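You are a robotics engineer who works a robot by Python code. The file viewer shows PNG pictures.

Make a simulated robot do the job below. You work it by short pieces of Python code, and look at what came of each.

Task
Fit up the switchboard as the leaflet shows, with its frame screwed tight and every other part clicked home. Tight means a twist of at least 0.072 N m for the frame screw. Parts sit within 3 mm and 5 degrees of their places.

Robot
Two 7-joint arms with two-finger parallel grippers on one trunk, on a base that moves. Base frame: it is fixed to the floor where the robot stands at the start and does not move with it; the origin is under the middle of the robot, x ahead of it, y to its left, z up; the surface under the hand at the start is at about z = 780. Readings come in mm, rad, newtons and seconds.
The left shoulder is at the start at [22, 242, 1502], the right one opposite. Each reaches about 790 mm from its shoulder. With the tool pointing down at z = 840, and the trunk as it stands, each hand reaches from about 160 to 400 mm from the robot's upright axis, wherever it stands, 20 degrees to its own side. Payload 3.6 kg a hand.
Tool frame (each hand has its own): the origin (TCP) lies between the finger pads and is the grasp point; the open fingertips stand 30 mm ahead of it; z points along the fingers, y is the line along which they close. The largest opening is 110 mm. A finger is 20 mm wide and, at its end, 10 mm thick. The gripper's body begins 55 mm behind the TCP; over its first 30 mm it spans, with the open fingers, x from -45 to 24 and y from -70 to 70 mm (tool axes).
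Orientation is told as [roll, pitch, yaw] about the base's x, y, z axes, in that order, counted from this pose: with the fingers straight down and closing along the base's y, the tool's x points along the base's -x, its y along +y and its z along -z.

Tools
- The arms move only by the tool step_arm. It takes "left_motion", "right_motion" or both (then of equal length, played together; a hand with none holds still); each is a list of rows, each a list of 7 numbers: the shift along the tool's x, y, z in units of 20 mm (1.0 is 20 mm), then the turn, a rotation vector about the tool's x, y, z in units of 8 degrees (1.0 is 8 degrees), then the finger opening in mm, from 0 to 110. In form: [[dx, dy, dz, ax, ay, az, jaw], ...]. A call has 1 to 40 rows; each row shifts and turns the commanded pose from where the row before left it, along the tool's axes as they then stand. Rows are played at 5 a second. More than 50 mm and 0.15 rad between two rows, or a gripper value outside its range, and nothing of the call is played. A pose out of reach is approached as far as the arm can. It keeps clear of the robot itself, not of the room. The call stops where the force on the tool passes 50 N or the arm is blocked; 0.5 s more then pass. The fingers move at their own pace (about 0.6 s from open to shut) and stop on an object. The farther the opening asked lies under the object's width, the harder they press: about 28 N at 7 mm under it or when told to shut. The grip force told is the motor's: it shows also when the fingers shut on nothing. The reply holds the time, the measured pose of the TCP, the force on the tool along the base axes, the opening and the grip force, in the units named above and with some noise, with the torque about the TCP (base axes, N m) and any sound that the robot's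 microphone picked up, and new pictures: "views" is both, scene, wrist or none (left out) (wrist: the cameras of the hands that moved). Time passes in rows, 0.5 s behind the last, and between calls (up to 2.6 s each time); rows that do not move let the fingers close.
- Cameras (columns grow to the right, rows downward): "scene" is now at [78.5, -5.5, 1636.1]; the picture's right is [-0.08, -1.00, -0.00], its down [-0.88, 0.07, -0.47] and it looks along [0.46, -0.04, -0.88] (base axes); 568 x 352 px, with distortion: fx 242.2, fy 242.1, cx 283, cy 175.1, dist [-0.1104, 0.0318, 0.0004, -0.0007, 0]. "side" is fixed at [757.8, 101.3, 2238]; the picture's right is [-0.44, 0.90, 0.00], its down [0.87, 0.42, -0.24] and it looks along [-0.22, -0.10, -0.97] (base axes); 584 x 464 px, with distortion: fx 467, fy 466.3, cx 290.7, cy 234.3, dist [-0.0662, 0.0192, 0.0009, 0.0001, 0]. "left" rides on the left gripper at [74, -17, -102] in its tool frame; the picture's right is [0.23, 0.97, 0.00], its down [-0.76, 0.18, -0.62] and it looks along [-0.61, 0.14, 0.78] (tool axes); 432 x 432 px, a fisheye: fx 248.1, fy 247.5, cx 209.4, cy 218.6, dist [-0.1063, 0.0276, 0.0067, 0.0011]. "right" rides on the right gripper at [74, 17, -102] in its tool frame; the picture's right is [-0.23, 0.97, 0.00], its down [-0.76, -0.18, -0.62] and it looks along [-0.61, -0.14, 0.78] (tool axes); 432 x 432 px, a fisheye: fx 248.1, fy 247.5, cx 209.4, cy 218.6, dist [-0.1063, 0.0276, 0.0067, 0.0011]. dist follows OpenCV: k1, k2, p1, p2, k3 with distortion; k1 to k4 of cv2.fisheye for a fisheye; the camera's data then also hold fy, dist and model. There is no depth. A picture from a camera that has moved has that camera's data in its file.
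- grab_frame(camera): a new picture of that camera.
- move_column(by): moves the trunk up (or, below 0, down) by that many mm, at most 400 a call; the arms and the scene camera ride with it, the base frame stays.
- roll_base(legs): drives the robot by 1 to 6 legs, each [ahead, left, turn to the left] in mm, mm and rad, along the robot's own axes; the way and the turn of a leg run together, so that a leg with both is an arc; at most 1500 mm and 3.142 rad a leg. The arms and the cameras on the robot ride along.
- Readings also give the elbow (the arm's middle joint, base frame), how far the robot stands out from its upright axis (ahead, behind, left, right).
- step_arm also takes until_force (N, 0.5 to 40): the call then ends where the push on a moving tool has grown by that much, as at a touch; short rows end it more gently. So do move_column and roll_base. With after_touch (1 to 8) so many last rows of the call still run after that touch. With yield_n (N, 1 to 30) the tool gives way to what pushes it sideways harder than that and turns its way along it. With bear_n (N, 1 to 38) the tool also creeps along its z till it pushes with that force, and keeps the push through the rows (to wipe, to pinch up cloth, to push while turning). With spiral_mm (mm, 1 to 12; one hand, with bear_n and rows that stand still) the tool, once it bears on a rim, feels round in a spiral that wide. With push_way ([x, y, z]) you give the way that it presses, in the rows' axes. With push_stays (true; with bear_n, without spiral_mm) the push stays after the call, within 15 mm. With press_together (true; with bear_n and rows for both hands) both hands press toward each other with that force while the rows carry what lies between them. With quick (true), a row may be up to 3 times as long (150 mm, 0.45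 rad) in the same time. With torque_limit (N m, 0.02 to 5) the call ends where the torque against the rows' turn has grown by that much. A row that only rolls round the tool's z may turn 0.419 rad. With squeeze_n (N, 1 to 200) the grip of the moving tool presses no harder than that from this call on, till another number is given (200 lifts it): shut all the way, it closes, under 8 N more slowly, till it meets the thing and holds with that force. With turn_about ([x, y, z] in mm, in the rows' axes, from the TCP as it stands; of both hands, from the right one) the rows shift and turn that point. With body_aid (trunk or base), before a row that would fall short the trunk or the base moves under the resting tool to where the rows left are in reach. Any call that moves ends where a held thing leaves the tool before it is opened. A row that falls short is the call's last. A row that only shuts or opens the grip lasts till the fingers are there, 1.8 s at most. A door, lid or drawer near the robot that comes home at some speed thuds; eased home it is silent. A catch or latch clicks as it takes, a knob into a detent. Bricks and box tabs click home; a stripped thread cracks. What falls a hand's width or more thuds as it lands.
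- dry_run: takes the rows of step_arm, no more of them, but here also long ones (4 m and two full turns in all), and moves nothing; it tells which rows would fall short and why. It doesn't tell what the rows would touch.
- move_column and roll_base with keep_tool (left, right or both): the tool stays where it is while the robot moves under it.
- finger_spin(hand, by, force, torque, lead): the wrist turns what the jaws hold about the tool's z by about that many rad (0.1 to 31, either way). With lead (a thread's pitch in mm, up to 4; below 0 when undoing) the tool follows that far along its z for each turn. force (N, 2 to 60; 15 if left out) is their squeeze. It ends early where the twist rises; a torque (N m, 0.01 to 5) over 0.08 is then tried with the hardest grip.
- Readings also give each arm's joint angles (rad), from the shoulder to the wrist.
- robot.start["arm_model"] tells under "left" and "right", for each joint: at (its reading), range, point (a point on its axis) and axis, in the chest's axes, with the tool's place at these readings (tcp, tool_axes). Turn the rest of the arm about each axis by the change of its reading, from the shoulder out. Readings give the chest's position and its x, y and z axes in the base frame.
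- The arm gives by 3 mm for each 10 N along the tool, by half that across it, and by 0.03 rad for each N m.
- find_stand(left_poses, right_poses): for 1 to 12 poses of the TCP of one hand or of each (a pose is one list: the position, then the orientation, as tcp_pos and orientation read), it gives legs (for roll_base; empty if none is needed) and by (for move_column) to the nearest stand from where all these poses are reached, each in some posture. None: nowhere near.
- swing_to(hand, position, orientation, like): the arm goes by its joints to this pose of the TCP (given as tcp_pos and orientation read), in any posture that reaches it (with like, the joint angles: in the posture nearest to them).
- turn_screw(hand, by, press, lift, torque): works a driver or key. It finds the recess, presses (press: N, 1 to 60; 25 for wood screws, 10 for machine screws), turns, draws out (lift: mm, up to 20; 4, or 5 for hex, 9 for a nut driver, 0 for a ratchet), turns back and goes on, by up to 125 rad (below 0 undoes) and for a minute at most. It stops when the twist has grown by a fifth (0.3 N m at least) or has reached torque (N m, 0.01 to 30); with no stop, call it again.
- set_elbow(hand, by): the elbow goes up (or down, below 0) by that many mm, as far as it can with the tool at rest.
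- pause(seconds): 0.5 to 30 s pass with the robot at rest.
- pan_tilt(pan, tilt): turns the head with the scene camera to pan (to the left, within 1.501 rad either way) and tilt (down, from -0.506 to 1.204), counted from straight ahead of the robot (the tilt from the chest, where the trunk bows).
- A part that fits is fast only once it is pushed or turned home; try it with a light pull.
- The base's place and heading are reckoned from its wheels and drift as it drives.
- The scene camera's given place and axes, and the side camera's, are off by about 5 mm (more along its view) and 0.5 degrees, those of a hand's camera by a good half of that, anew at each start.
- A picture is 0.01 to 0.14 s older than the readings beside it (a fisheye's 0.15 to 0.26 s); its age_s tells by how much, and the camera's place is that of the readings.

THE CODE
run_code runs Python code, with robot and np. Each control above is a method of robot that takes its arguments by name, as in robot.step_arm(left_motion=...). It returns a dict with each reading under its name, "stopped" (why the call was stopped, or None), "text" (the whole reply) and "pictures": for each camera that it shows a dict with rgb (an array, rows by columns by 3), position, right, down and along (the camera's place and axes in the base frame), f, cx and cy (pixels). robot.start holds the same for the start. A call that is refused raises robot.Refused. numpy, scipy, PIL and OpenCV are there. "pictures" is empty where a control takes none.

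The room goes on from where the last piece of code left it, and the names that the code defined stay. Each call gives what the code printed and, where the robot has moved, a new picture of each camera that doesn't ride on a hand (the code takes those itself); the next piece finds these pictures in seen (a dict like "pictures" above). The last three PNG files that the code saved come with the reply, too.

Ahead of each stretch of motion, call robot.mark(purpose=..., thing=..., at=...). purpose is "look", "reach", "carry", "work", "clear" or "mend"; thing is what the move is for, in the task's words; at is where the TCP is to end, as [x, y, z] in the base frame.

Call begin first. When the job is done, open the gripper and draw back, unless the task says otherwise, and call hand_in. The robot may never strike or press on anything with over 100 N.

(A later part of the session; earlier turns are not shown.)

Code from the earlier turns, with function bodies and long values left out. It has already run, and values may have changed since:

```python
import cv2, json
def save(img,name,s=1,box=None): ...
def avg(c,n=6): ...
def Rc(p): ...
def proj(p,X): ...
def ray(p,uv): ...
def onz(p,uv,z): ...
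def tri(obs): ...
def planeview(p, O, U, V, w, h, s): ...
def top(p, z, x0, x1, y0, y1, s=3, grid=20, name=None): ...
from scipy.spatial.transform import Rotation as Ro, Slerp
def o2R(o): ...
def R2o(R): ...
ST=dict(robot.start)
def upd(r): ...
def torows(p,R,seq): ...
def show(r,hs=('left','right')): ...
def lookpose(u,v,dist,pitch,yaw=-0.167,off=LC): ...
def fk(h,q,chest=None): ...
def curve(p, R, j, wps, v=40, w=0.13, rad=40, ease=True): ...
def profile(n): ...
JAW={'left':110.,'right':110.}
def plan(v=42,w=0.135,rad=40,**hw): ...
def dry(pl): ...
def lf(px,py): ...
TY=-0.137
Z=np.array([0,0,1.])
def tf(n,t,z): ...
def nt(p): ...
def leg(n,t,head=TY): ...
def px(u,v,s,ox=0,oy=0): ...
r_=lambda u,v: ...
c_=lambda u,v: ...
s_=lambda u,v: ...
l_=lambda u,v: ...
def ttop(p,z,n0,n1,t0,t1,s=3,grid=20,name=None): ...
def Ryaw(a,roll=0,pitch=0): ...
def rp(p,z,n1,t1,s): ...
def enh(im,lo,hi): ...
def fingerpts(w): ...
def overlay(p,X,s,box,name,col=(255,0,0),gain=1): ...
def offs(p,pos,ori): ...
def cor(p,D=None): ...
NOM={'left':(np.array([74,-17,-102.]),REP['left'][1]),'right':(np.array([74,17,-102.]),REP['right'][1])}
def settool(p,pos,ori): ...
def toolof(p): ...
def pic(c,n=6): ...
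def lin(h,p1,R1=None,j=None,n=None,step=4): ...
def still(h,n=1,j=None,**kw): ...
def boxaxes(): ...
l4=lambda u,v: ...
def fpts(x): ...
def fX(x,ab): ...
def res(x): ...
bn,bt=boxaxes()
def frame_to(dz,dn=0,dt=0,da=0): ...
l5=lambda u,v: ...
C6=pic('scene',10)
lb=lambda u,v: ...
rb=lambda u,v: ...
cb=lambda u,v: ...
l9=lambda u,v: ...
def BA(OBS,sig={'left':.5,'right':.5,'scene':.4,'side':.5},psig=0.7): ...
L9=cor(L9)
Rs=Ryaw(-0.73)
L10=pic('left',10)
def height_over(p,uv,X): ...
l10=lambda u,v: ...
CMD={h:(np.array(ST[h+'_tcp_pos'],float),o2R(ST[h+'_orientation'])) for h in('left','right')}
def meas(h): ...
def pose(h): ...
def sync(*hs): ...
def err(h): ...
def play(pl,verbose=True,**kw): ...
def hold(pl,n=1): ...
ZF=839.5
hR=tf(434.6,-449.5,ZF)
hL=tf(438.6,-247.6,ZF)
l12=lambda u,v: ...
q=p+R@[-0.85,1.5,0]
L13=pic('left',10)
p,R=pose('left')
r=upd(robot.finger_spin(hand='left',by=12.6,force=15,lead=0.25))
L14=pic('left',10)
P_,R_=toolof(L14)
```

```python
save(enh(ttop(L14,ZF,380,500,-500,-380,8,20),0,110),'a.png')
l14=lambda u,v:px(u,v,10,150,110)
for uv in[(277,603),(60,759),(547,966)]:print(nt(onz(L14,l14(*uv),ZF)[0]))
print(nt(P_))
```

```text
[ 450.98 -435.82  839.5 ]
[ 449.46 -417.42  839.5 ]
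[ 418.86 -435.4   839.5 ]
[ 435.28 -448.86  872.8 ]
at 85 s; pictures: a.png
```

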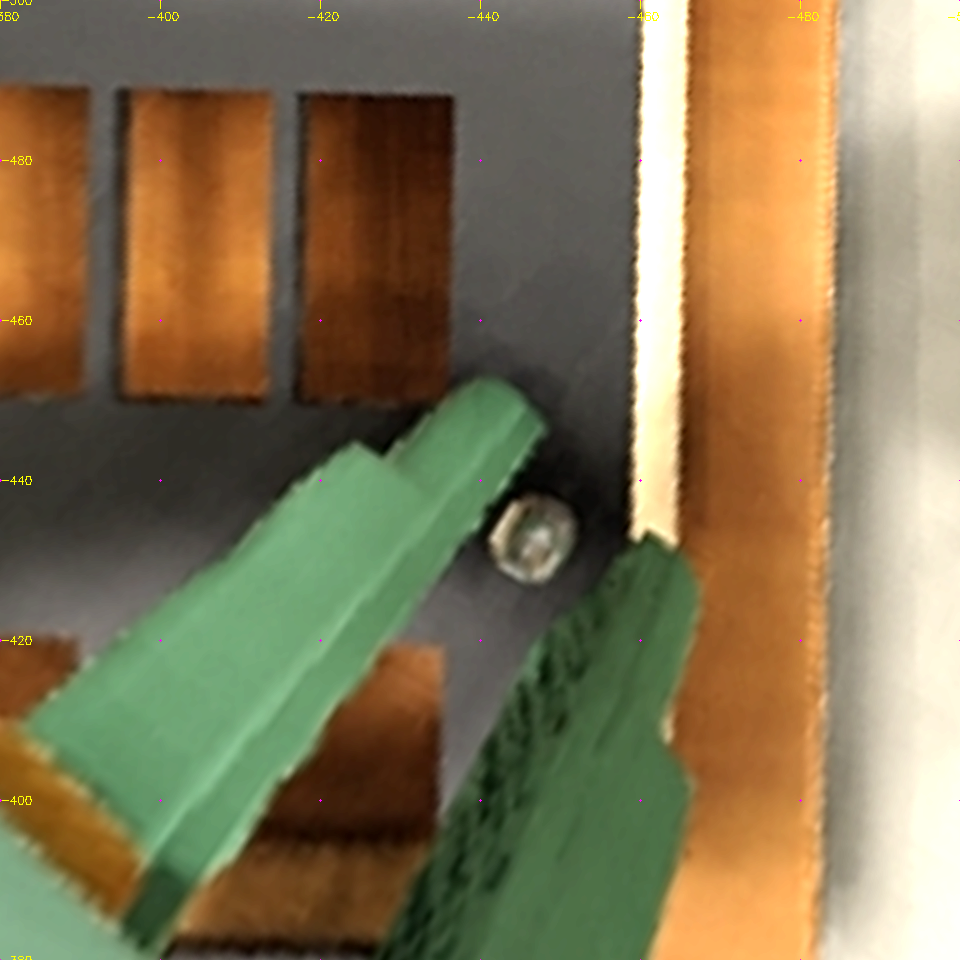

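```python
hR=tf(434.3,-448.85,ZF)
print('head top',height_over(L14,l14(583,750),hR),'was',872.0-23.3)
def yawof(R): return R2o(R)[2]-TY
def roll_seq(p,R,ang,j,p1=None,R1=None,w=0.40):
    # turn about the tool's z by ang (+ = clockwise from above); optional small shift in the first row
    sq=[];n=int(np.ceil(abs(ang)/w))
    for k in range(1,n+1): sq.append((p,R@Ro.from_rotvec([0,0,ang*k/n]).as_matrix(),j))
    return sq
p,R=pose('left');Ru=Ryaw(yawof(R));q=hR+Z*30.9
sq=[(q,Ru,15)]+roll_seq(q,Ru,-4.3,15)
pl={'left':sq};print(dry(pl))
r=play(hold(pl,2))
print(ST['left_joint angles'])
```

```text
head top 845.2623376072859 was 848.7
every row is in reach
t 88.1 stopped: None
  left [368.2, -504.3, 870.4] [-0.001, -0.004, 0.257] F [0.8, -0.2, 4.1] T [0.04, 0.03, -0.04] w 15.2 g 0.0
  | left joints allow a turn about the tool's z of: [5.411, -0.524]
    left ntz [ 433.62 -449.29  870.4 ] err [-0.68 -0.44  0.  ] [ 0.59 -4.08 10.18] F [ 0.82 -0.09  4.1 ]
[1.391, 0.192, -1.824, 1.742, 1.696, -1.585, 2.489]
at 88 s; pictures: scene, side
```

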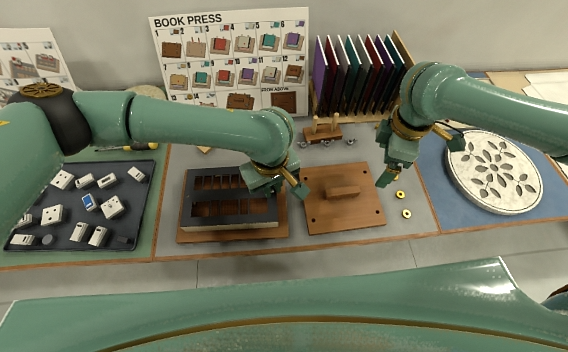

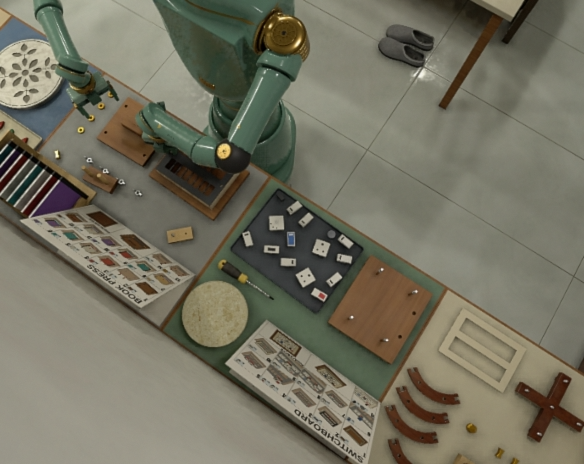

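```python
p,R=pose('left');q=p+Z*1.6+tf(0.4,0.3,0)
r=play({'left':[(q,R,15),(q,R,3.5),(q,R,3.5),(q,R,3.5),(q,R,3.5)]})
sq=roll_seq(q,R,5.2,3.5,w=0.33)
r=play(hold({'left':sq},0),torque_limit=0.07)
print(ST['left_joint angles'])
L15=pic('left',10);P_,R_=toolof(L15)
overlay(L15,np.array([[0,0,z] for z in(20,24,28,30)])@R_.T+P_,10,(150,110,260,220),'a.png',gain=1.8)
```

```text
t 89.4 stopped: None
  left [371.1, -503.7, 870.6] [0.003, 0.001, 0.249] F [-2.1, 0.4, 0.5] T [0.01, 0.04, 0.05] w 8.2 g 21.1
  | left joints allow a turn about the tool's z of: [5.411, -0.524]
    left ntz [ 436.41 -448.3   870.6 ] err [ 1.71  0.25 -1.4 ] [2.41 2.05 2.18] F [-2.13  0.11  0.5 ]
t 93.8 stopped: None
  left [370.8, -503.9, 870.4] [0.001, 0.003, 1.331] F [0.2, -1.0, 0.2] T [-0.07, 0.05, 0.01] w 8.2 g 21.9
  | left joints allow a turn about the tool's z of: [0.175, -5.76]
    left ntz [ 436.14 -448.54  870.4 ] err [ 1.44  0.01 -1.6 ] [-2.88  1.3   1.  ] F [ 0.33 -0.96  0.2 ]
[1.213, 0.225, -1.623, 1.744, 1.663, -1.808, -2.704]
at 94 s; pictures: scene, side, a.png
```

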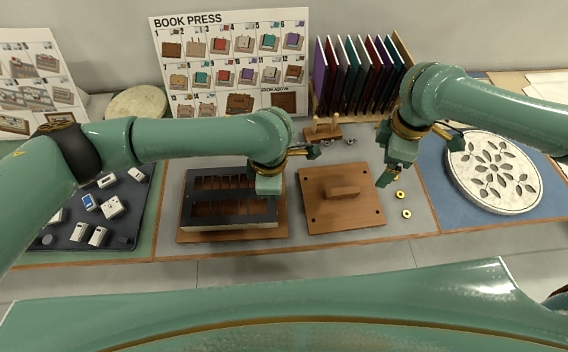

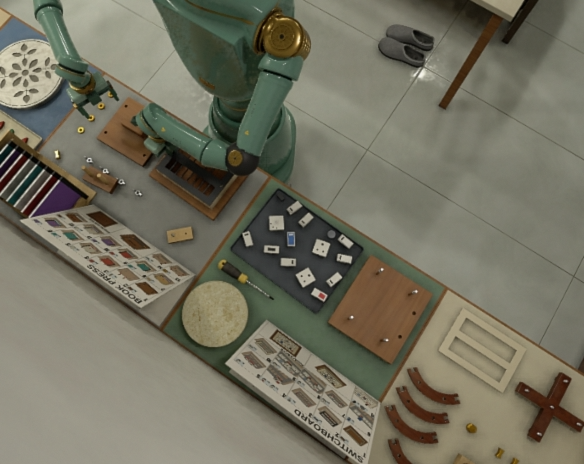

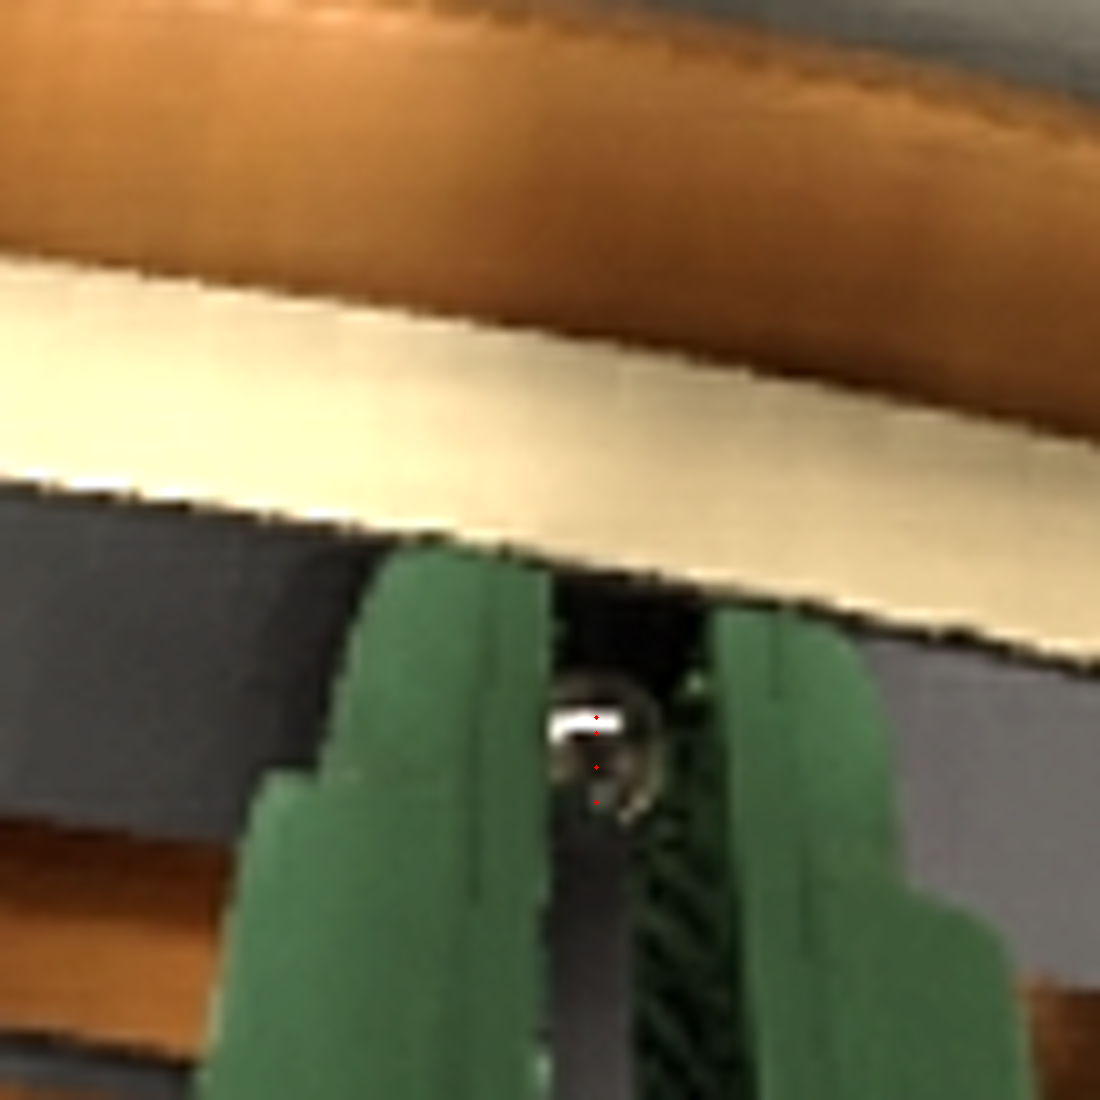

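```python
def headh(p,uvhead,uvedge,side=-1):
    E=onz(p,[l14(*e) for e in uvedge],ZF);tE=np.mean(E@bt);d=ray(p,l14(*uvhead))[0];c=p['position']
    s=(tE-side*9.4-c@bt)/(d@bt);return nt(E),nt(c+s*d)
print(headh(L15,(595,760),[(200,513),(900,630)]))
print(headh(L14,(583,746),[(340,10),(750,648)]))
print(headh(L13,(595,772),[(0,50),(350,610)]))
save(enh(L15['rgb'],0,110),'a.png',22,(190,168,230,202));save(enh(L14['rgb'],0,140),'b.png',22,(190,168,230,202));save(enh(L13['rgb'],0,110),'c.png',22,(190,168,230,202))
```

```text
(array([[ 461.21, -459.54,  839.5 ],
       [ 418.51, -456.71,  839.5 ]]), array([ 436.17, -448.67,  845.7 ]))
(array([[ 480.8 , -460.25,  839.5 ],
       [ 432.89, -458.89,  839.5 ]]), array([ 438.03, -449.88,  851.17]))
(array([[ 379.2 , -457.5 ,  839.5 ],
       [ 421.23, -459.17,  839.5 ]]), array([ 434.81, -449.46,  847.14]))
at 94 s; pictures: a.png, b.png, c.png
```

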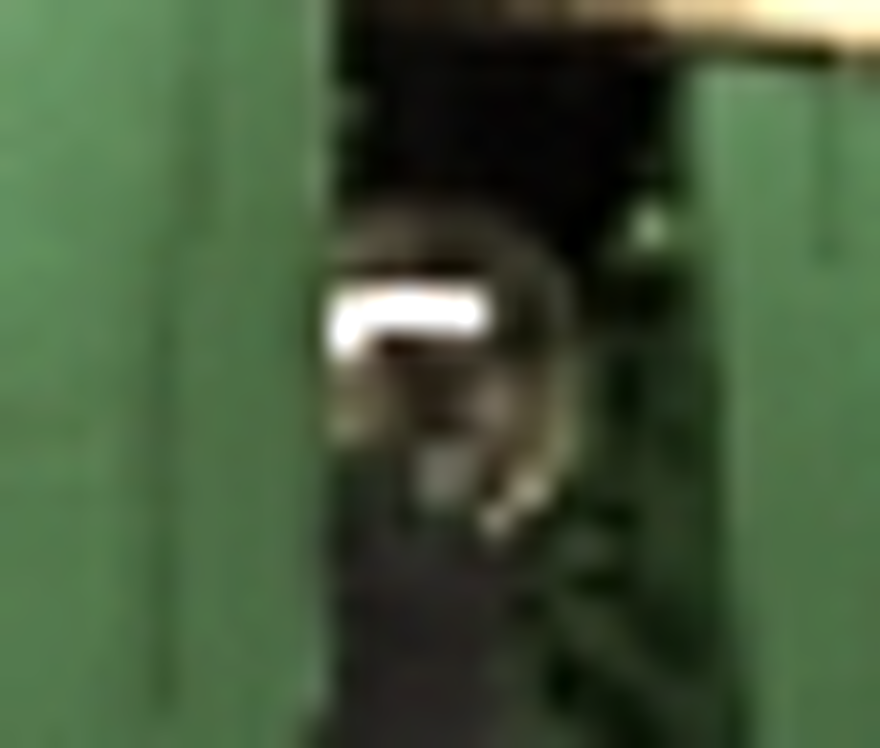

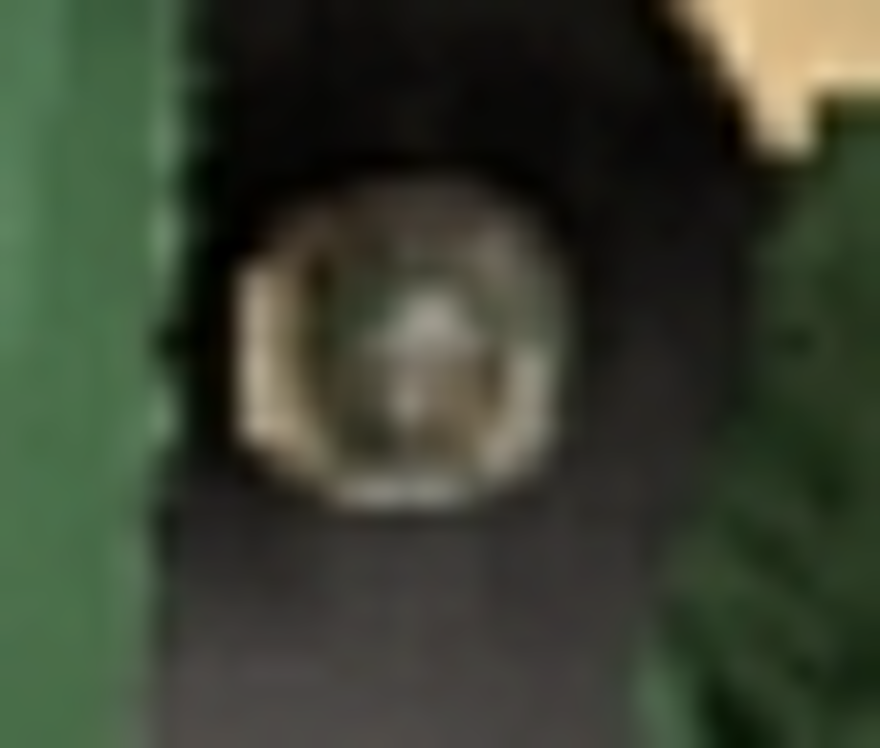

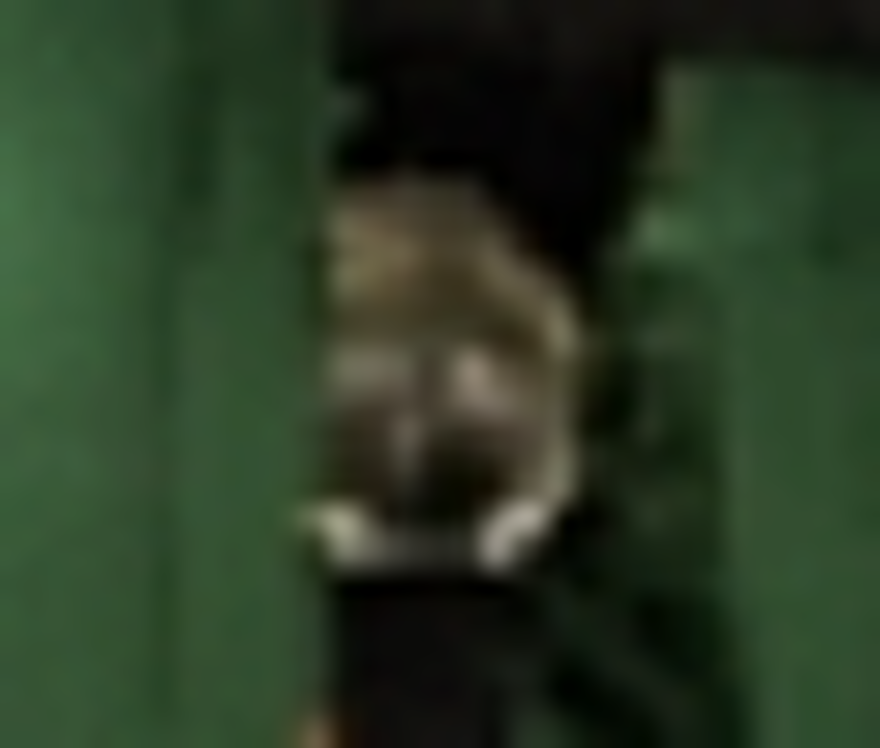

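```python
def stroke(h,back,fwd,lim=0.07,jo=15,jc=3.5,dp=np.zeros(3),w=0.38):
    p,R=pose(h);q=p+dp
    sq=[(p,R,jo)]+roll_seq(q,R,-back,jo,w=0.41)
    Rb=sq[-1][1];sq+=[(q,Rb,jo),(q,Rb,jc)]
    r0=play({h:sq},verbose=False);f0=nt(ST[h+'_ft_force']);w0=ST[h+'_grip_width'];g0=ST[h+'_grip_force'];y0=meas(h)[1]
    r=play({h:roll_seq(q,Rb,fwd,jc,w=w)},verbose=False,torque_limit=lim)
    print('t',r['time_s'],'grip',w0,g0,'F0',f0,'| end',nt(meas(h)[0]),'F',nt(ST[h+'_ft_force']),'T',ST[h+'_wrist_torque'],'w',ST[h+'_grip_width'],'q7',ST[h+'_joint angles'][6],r0['stopped'],r['stopped'],[l for l in r['text'].split('\n') if 'sound' in l or 'hear' in l])
    return r
for i in range(3):
    r=stroke('left',5.2,5.2,dp=Z*0.2*(i==0))
    if r['stopped'] or abs(ST['left_ft_force'][2])>4 or ST['left_grip_width']<6:break
L15=pic('left',10);save(enh(L15['rgb'],0,110),'a.png',10,(150,110,260,220))
```

```text
t 101.6 grip 7.9 16.6 F0 [-0.14  0.99  1.  ] | end [ 433.43 -448.61  872.5 ] F [-0.99 -0.84 -0.2 ] T [0.04, 0.1, 0.05] w 7.8 q7 -2.698 None None []
t 108.2 grip 7.2 21.7 F0 [-0.32  0.86  3.3 ] | end [ 433.54 -448.69  872.7 ] F [-2.7   0.54  0.2 ] T [0.03, 0.02, -0.01] w 7.3 q7 -0.141 None stopped in row 8 (left hand): the torque grew by the amount asked; the commanded pose is now the measured one []
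at 108 s; pictures: scene, side, a.png
```

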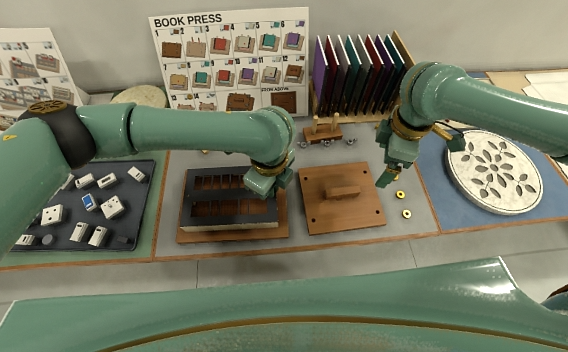

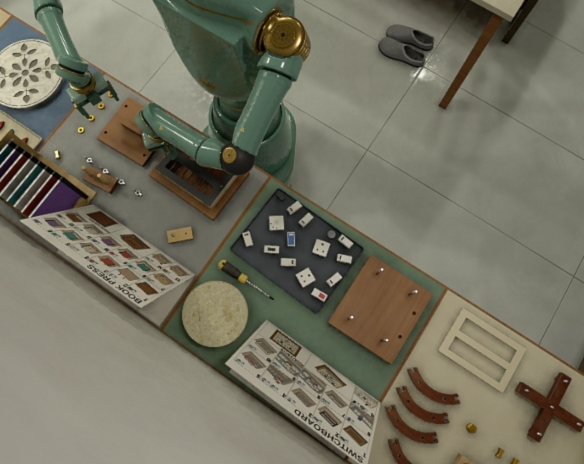

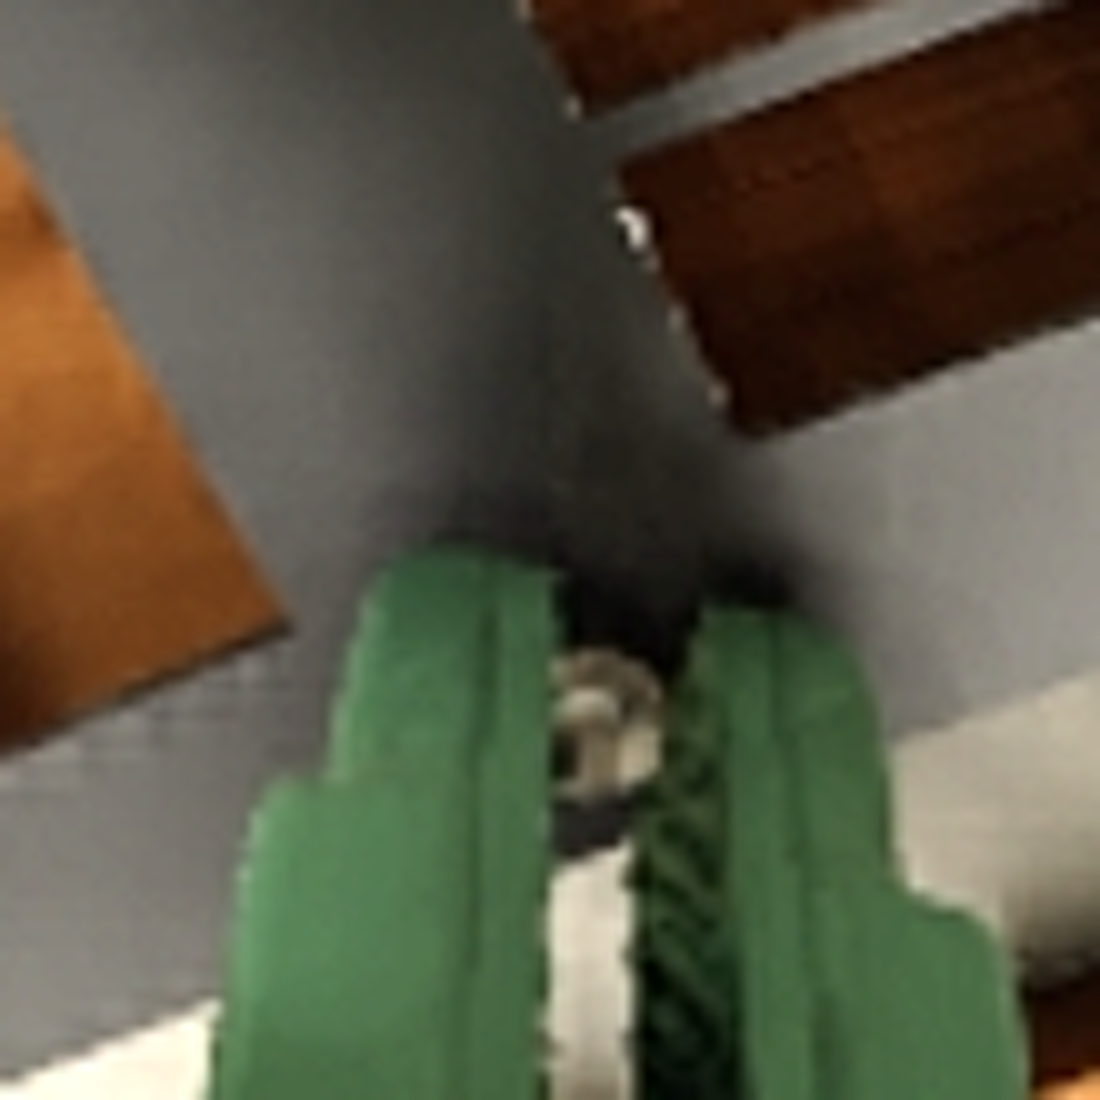

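```python
for uv in[(748,443),(293,628)]:print(nt(onz(L15,l14(*uv),ZF)[0]))
print(nt(meas('left')[0]),nt(fk('left',ST['left_joint angles'])[0]),nt(pose('left')[0]))
C7=pic('scene',10)
def shift(a,b,box):
    A=a['rgb'][box[1]:box[3],box[0]:box[2]].mean(2).astype(np.float32);B=b['rgb'][box[1]:box[3],box[0]:box[2]].mean(2).astype(np.float32)
    M=np.eye(2,3,dtype=np.float32);cc_,M=cv2.findTransformECC(A,B,M,cv2.MOTION_TRANSLATION,(3,100,1e-6),None,3);return M[:,2],cc_
print('box front',shift(C6,C7,(170,222,295,247)),'lid',shift(C6,C7,(300,205,390,240)),'tray',shift(C6,C7,(40,222,140,255)))
print(C6['raw']['position'],C7['raw']['position'])
```

```text
[ 449.05 -436.97  839.5 ]
[ 418.66 -436.2   839.5 ]
[ 433.54 -448.69  872.7 ] [ 433.87 -448.55  872.12] [ 433.54 -448.69  872.7 ]
box front (array([ 1.55, -0.11], dtype=float32), 0.8549107919173438) lid (array([-0.01, -0.04], dtype=float32), 0.9210270606125716) tray (array([-0.12, -0.09], dtype=float32), 0.9633549323214006)
[ 128.4 -472.7 1369. ] [ 128.2 -473.  1369.1]
at 108 s; pictures: none, as the robot has not moved
```

```python
s2=onz(L9,px(500,527,2.5),805)[0];print(nt(s2),nt(onz(L9,l9(586,707)[1],805)[0]),nt(onz(L10,l10(448,1030),805)[0]),yawof(pose('left')[1]))
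p,R=pose('left')
robot.mark(purpose='reach',thing='frame screw',at=[s2[0],s2[1],829])
pl=plan(v=38,w=0.14,rad=20,left=[(p+Z*30,R,18),(tf(600,-330,895),Ryaw(-1.0),18),([s2[0],s2[1],846],Rs,18)])
pl['left']=[(p,R,18)]+pl['left'];hold(pl,2);print(dry(pl))
r=play(pl)
L16=pic('left',10);P_,R_=toolof(L16)
overlay(L16,np.array([[0,0,z] for z in(P_[2]-805,P_[2]-790)])@R_.T+P_,10,(150,110,260,220),'a.png',gain=1.3)
C7=pic('scene',10);save(enh(C7['rgb'],0,200),'c.png',10,(168,155,292,248))
```

```text
[ 651.41 -291.03  805.  ] [ 624.36 -263.49  805.  ] [ 651.58 -289.54  805.  ] -2.249
every row is in reach
t 111.8 stopped: None
  left [605.4, -376.4, 846.3] [-0.002, 0.0, -0.861] F [0.2, 0.0, -0.3] T [-0.02, 0.01, -0.03] w 17.7 g 0.0
  | left joints allow a turn about the tool's z of: [3.316, -2.967]
    left ntz [ 651.13 -290.19  846.3 ] err [-0.27  0.84  0.3 ] [-1.49  1.33  6.  ] F [ 0.2   0.03 -0.3 ]
at 112 s; pictures: scene, side, a.png, c.png
```

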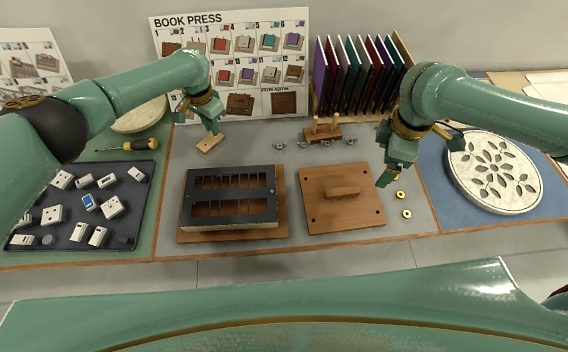

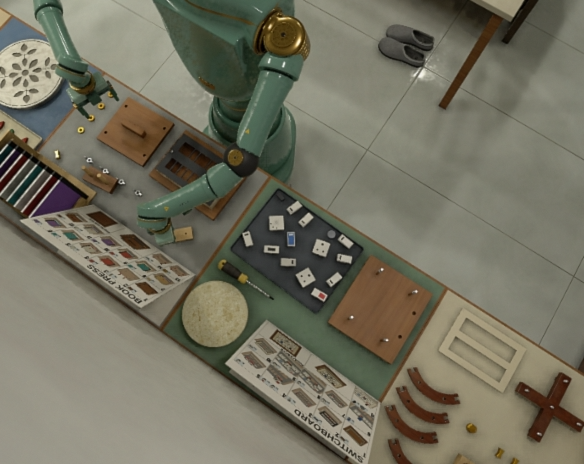

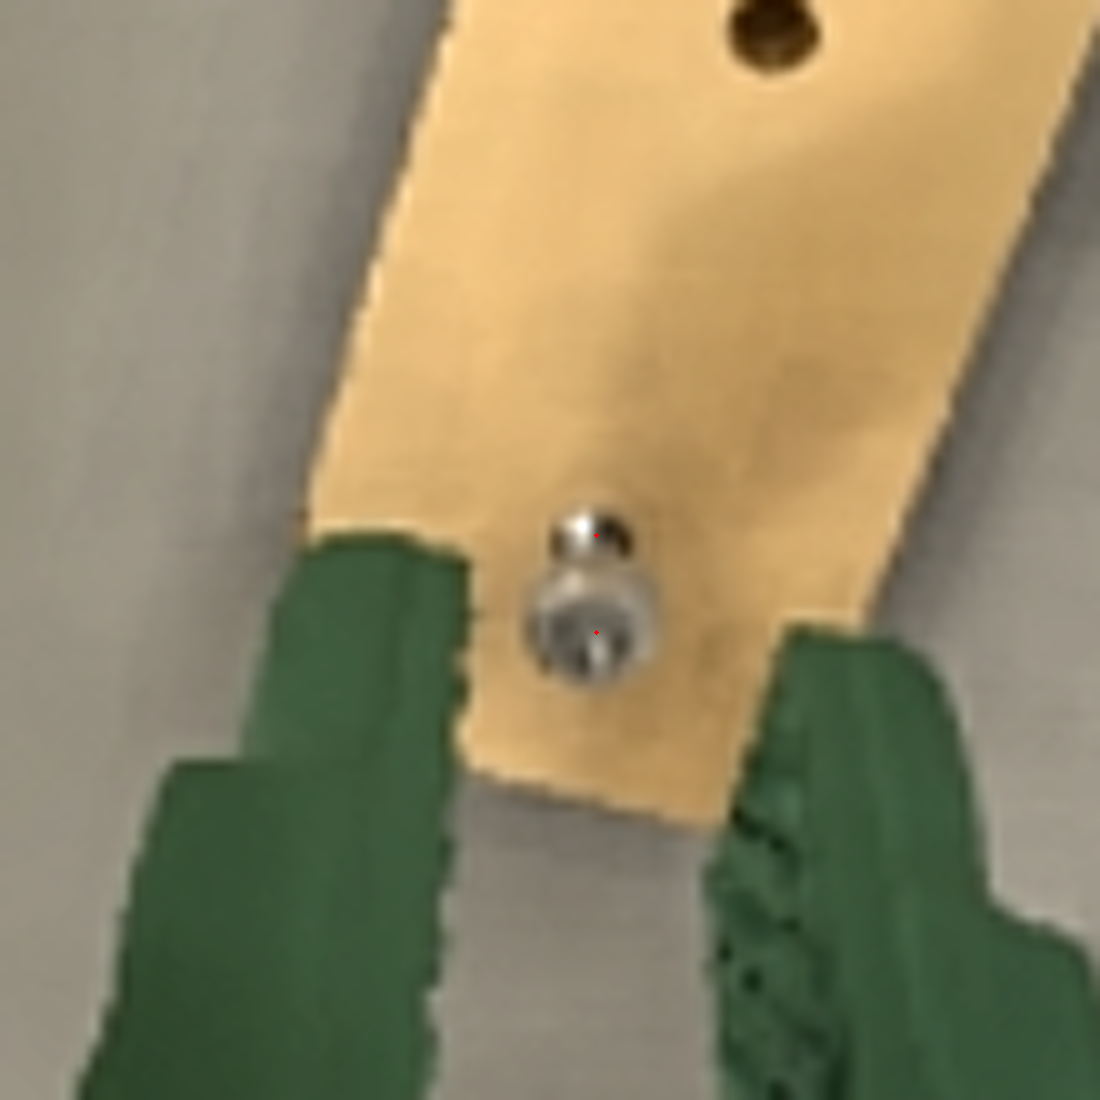

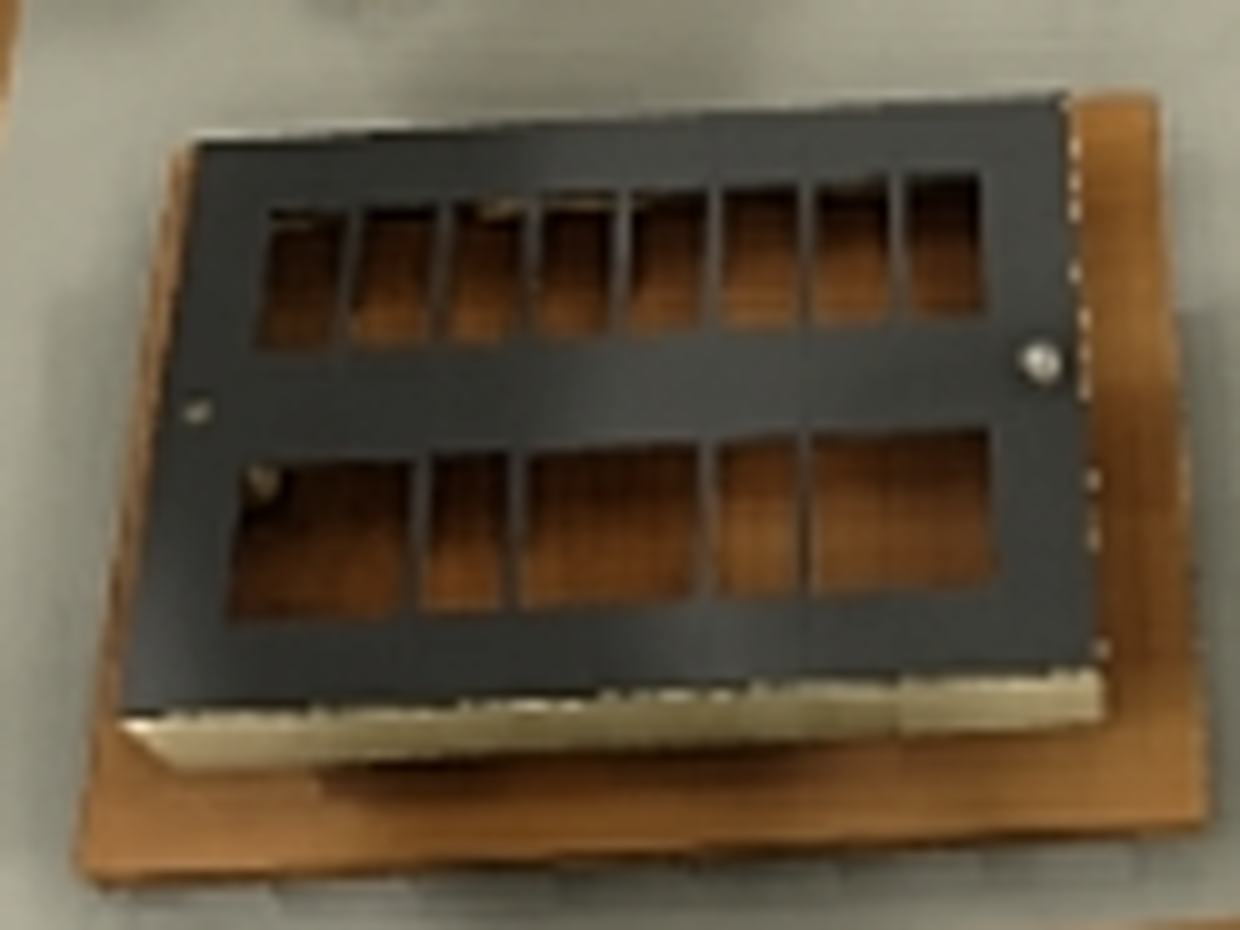

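```python
p,R=pose('left');q=p+R@[0,-0.3,0];q[2]=828.3
pl=plan(v=10,left=[(q,R,18)]);pl['left']+=[(q,R,0)]*3
r=play(pl)
robot.mark(purpose='carry',thing='frame screw',at=(hL+Z*33).tolist())
assert 6.5<ST['left_grip_width']<9
pl=plan(v=10,left=[(q+Z*14,R,0)])
CM=dict(CMD);CMD['left']=(q+Z*14,R)
pl2=plan(v=36,rad=25,left=[(q+Z*72,R,0),(hL+Z*64+tf(10,0,0),Rs,0),(hL+Z*50.5,Rs,0)]);CMD.update(CM)
pl={'left':[(q+Z*3,R,0),(q+Z*8,R,0),(q+Z*14,R,0)]+pl2['left']};hold(pl,2)
r=play(pl)
L17=pic('left',10);P_,R_=toolof(L17)
overlay(L17,np.r_[np.array([[0,0,z] for z in(23.3,42.3,P_[2]-ZF)])@R_.T+P_],10,(150,110,260,220),'a.png',gain=1.8)
save(enh(ttop(L17,ZF,350,520,-330,-200,7,20),0,130),'b.png')
```

```text
t 113.7 stopped: None
  left [606.3, -378.4, 828.4] [0.006, -0.005, -0.864] F [0.3, 0.4, 1.5] T [-0.01, 0.01, 0.01] w 7.9 g 27.7
  | left joints allow a turn about the tool's z of: [3.316, -2.793]
    left ntz [ 652.3  -292.05  828.4 ] err [ 1.09 -0.8   0.1 ] [ 1.15 -7.73  3.01] F [0.24 0.44 1.5 ]
t 116.8 stopped: None
  left [399.6, -305.5, 888.9] [0.006, -0.007, -0.864] F [0.5, -0.4, 0.0] T [-0.01, -0.01, -0.01] w 7.9 g 27.9
  | left joints allow a turn about the tool's z of: [4.014, -1.92]
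    left ntz [ 437.58 -248.06  888.9 ] err [-1.02 -0.46 -1.1 ] [-0.18 -9.22  3.02] F [ 0.55 -0.33  0.  ]
at 117 s; pictures: scene, side, a.png, b.png
```

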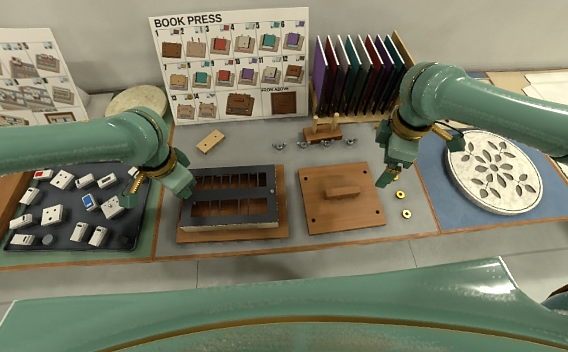

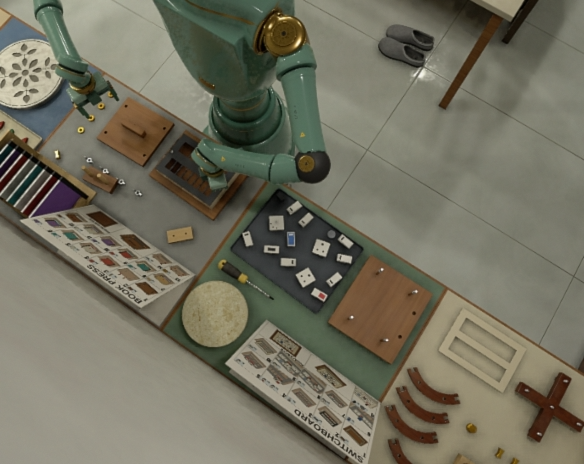

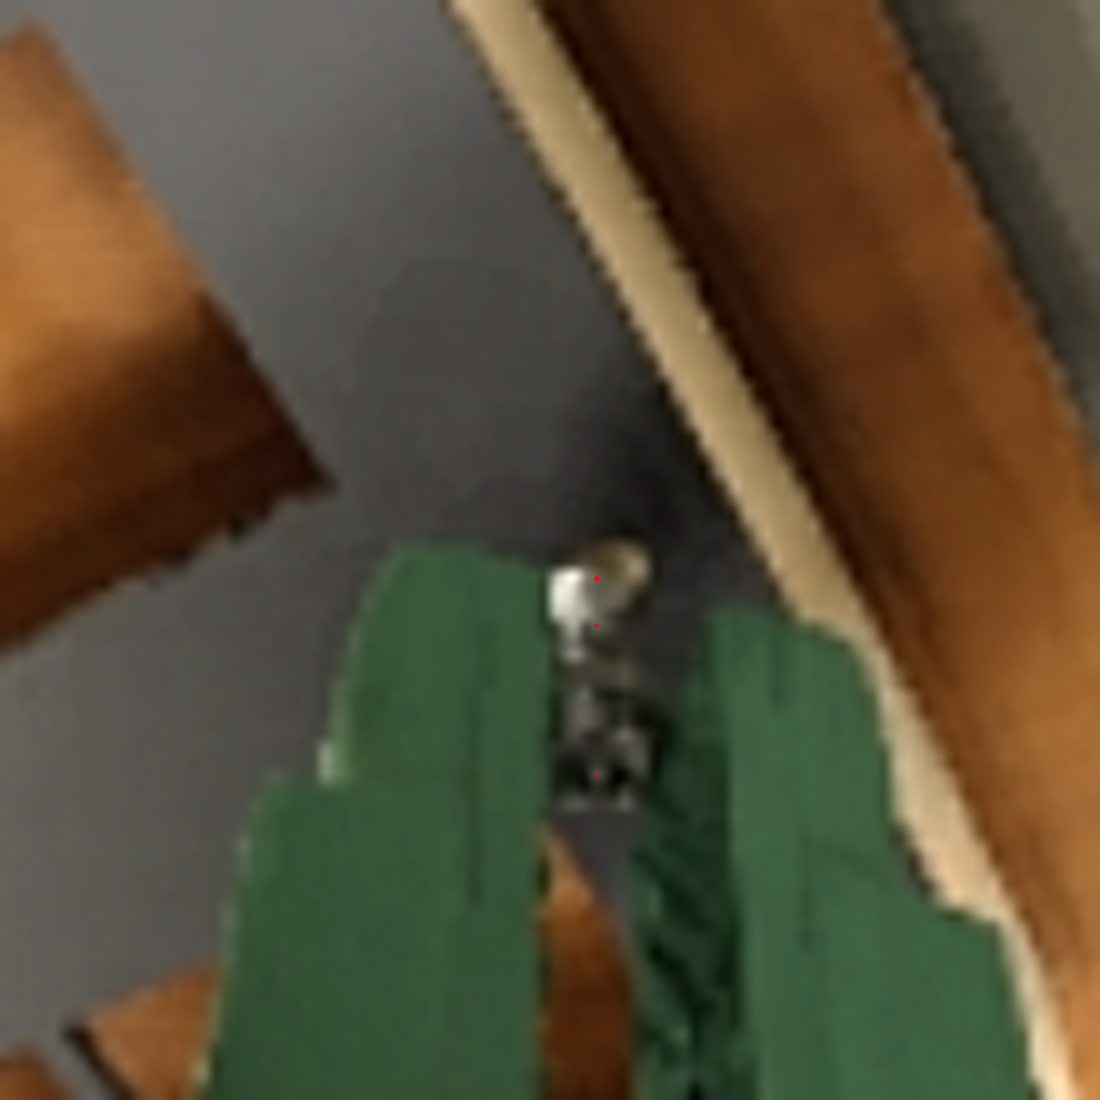

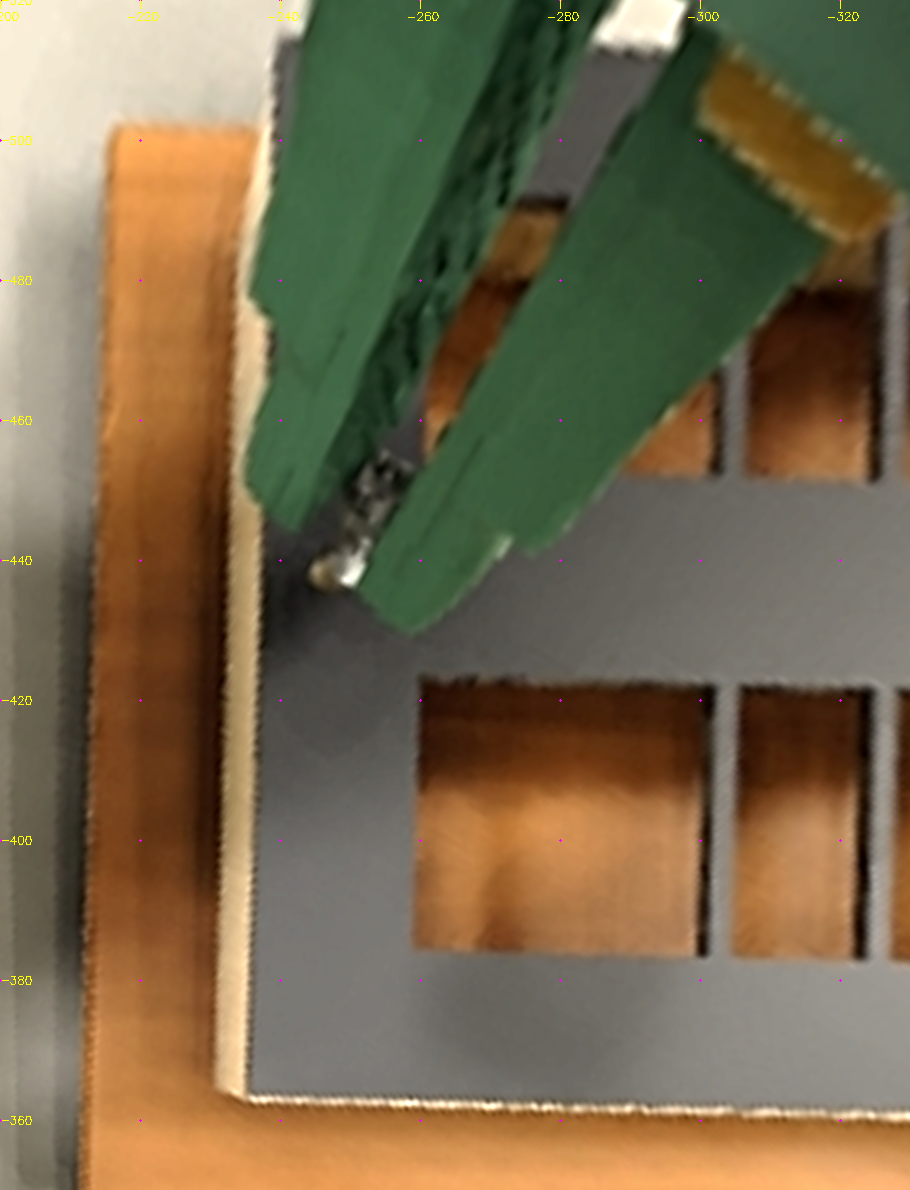

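```python
def intool(p,uv,z):
    P1,R1_=toolof(p);d=R1_.T@ray(p,uv)[0];c=R1_.T@(p['position']-P1);return c+d*(z-c[2])/d[2]
H=onz(L17,l14(612,574),ZF)[0];K=onz(L17,l14(337,488),ZF)[0];H2=K+14.43*bn+(100.6-87.55)*bt
tip=intool(L17,l14(587,599),42.3);print(nt(H),nt(H2),tip)
H=(H+H2)/2;T=P_+R_@tip;d=H-T;d[2]=0;print('shift',nt(d));hL=H.copy()
p,R=pose('left');q=p+d
r=play({'left':[(q-Z*1.5,R,0)]+[(q-Z*(1.5+2*k),R,0) for k in range(1,10)]},until_force=2.5)
```

```text
[ 438.29 -246.97  839.5 ] [ 438.12 -247.07  839.5 ] [ 1.79 -1.01 42.3 ]
shift [2.24 0.62 0.  ]
t 118.3 stopped: stopped in row 5 (left hand): the force on the tool changed by as much as was asked; the commanded pose now lies on the row's line, as far along as the tool got
  left [403.8, -305.0, 883.5] [0.006, -0.005, -0.864] F [-0.5, 0.1, 1.8] T [0.02, 0.04, 0.02] w 7.9 g 28.1
  | left joints allow a turn about the tool's z of: [4.014, -1.92] | stopped in row 5 (left hand): the force on the tool changed by as much as was asked; the commanded pose now lies on the row's line, as far along as the tool got
    left ntz [ 441.67 -246.99  883.5 ] err [0. 0. 0.] [0. 0. 0.] F [-0.51  0.03  1.8 ]
at 118 s; pictures: scene, side
```

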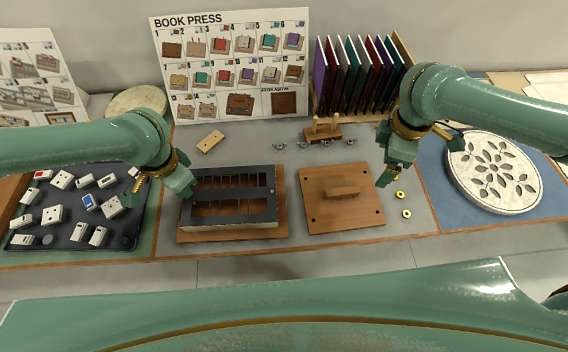

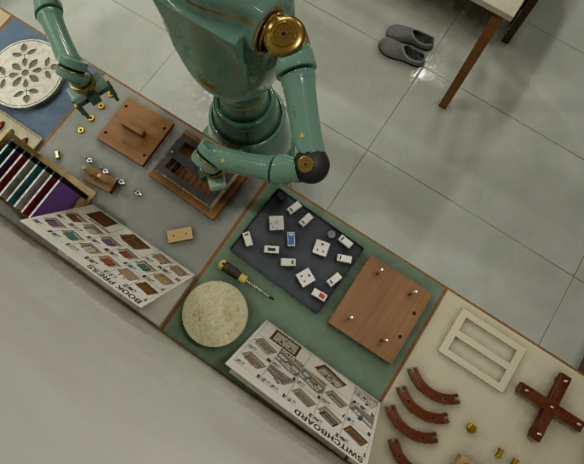

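```python
L18=pic('left',10);P_,R_=toolof(L18)
overlay(L18,np.r_[np.array([[1.79,-1.01,42.3],[2,0,23.3]])@R_.T+P_,[hL]],10,(150,110,260,220),'a.png',gain=1.8)
print(nt(P_+R_@tip),nt(hL),nt(fk('left',ST['left_joint angles'])[0]),nt(P_))
```

```text
[ 439.99 -246.51  841.19] [ 438.2  -247.02  839.5 ] [ 440.69 -247.04  883.44] [ 441.67 -246.99  883.5 ]
at 118 s; pictures: a.png
```

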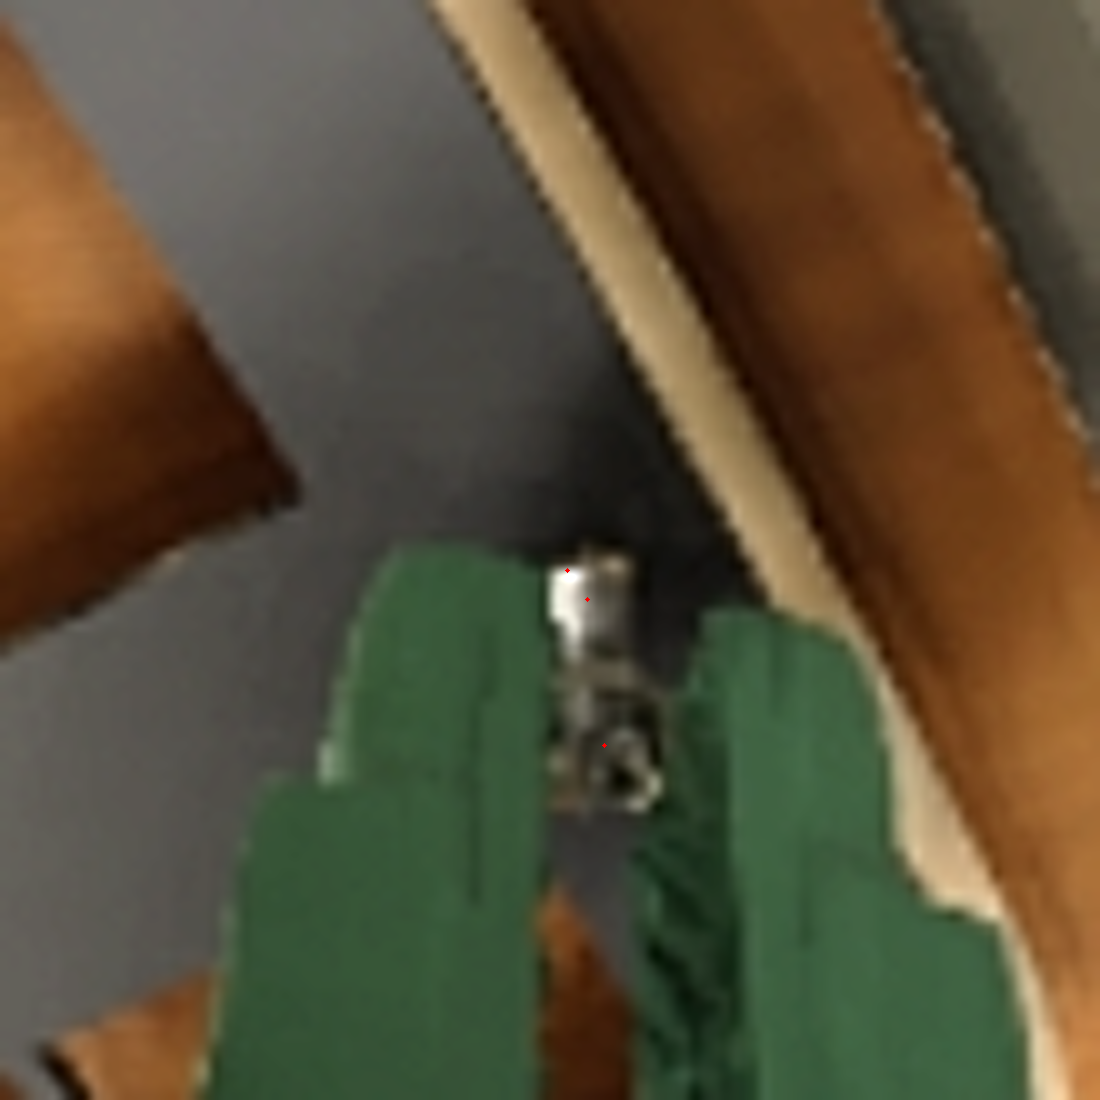

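```python
K2=onz(L18,l14(302,501),ZF)[0];print(nt(K),nt(K2))
H3=K2+(hL-K);tip2=intool(L18,l14(591,599),P_[2]-ZF-0.5);print(tip2,'hole-tip',nt(H3-(P_+R_@tip2)))
print(ST['chest position'],ST['robot x, y, heading'],L18['age_s'])
```

```text
[ 423.49 -259.9   839.5 ] [ 425.29 -259.53  839.5 ]
[ 1.25 -0.62 43.5 ] hole-tip [-0.66 -0.07 -0.49]
[42.8, -455.5, 1237.3] [6.2, -453.3, -0.134] 0.174
at 118 s; pictures: none, as the robot has not moved
```

```python
LOG=[]
def pic(c,n=6):
    p=avg(c,n);p['cam']=c;p['rep']=(p['position'].copy(),Rc(p))
    if c in NOM:
        p['fk']=fk(c,ST[c+'_joint angles'])[:2];p['cmd']=CMD[c];p['t']=ST['time_s']
        settool(p,ST[c+'_tcp_pos'],ST[c+'_orientation']);LOG.append(p)
    return cor(p)
p,R=pose('left');q=p+tf(-0.8,-0.1,0.5)
r=play({'left':[(q,R,0)]+[(q-Z*(1.6*k),R,0) for k in range(1,10)]},until_force=3)
L19=pic('left',10);P_,R_=toolof(L19)
overlay(L19,np.r_[np.array([[1.25,-.6,43.5],[1.5,0,24.5]])@R_.T+P_,[hL,K]],10,(150,110,260,220),'a.png',gain=1.8)
```

```text
t 120.9 stopped: stopped in row 10 (left hand): the force on the tool changed by as much as was asked; the commanded pose now lies on the row's line, as far along as the tool got
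  left [402.2, -305.4, 872.7] [0.006, -0.005, -0.864] F [-1.0, -0.7, -2.1] T [0.02, 0.02, 0.01] w 7.9 g 27.9
  | left joints allow a turn about the tool's z of: [4.014, -1.92] | stopped in row 10 (left hand): the force on the tool changed by as much as was asked; the commanded pose now lies on the row's line, as far along as the tool got
    left ntz [ 440.14 -247.61  872.7 ] err [0. 0. 0.] [0. 0. 0.] F [-0.9  -0.83 -2.1 ]
at 121 s; pictures: scene, side, a.png
```

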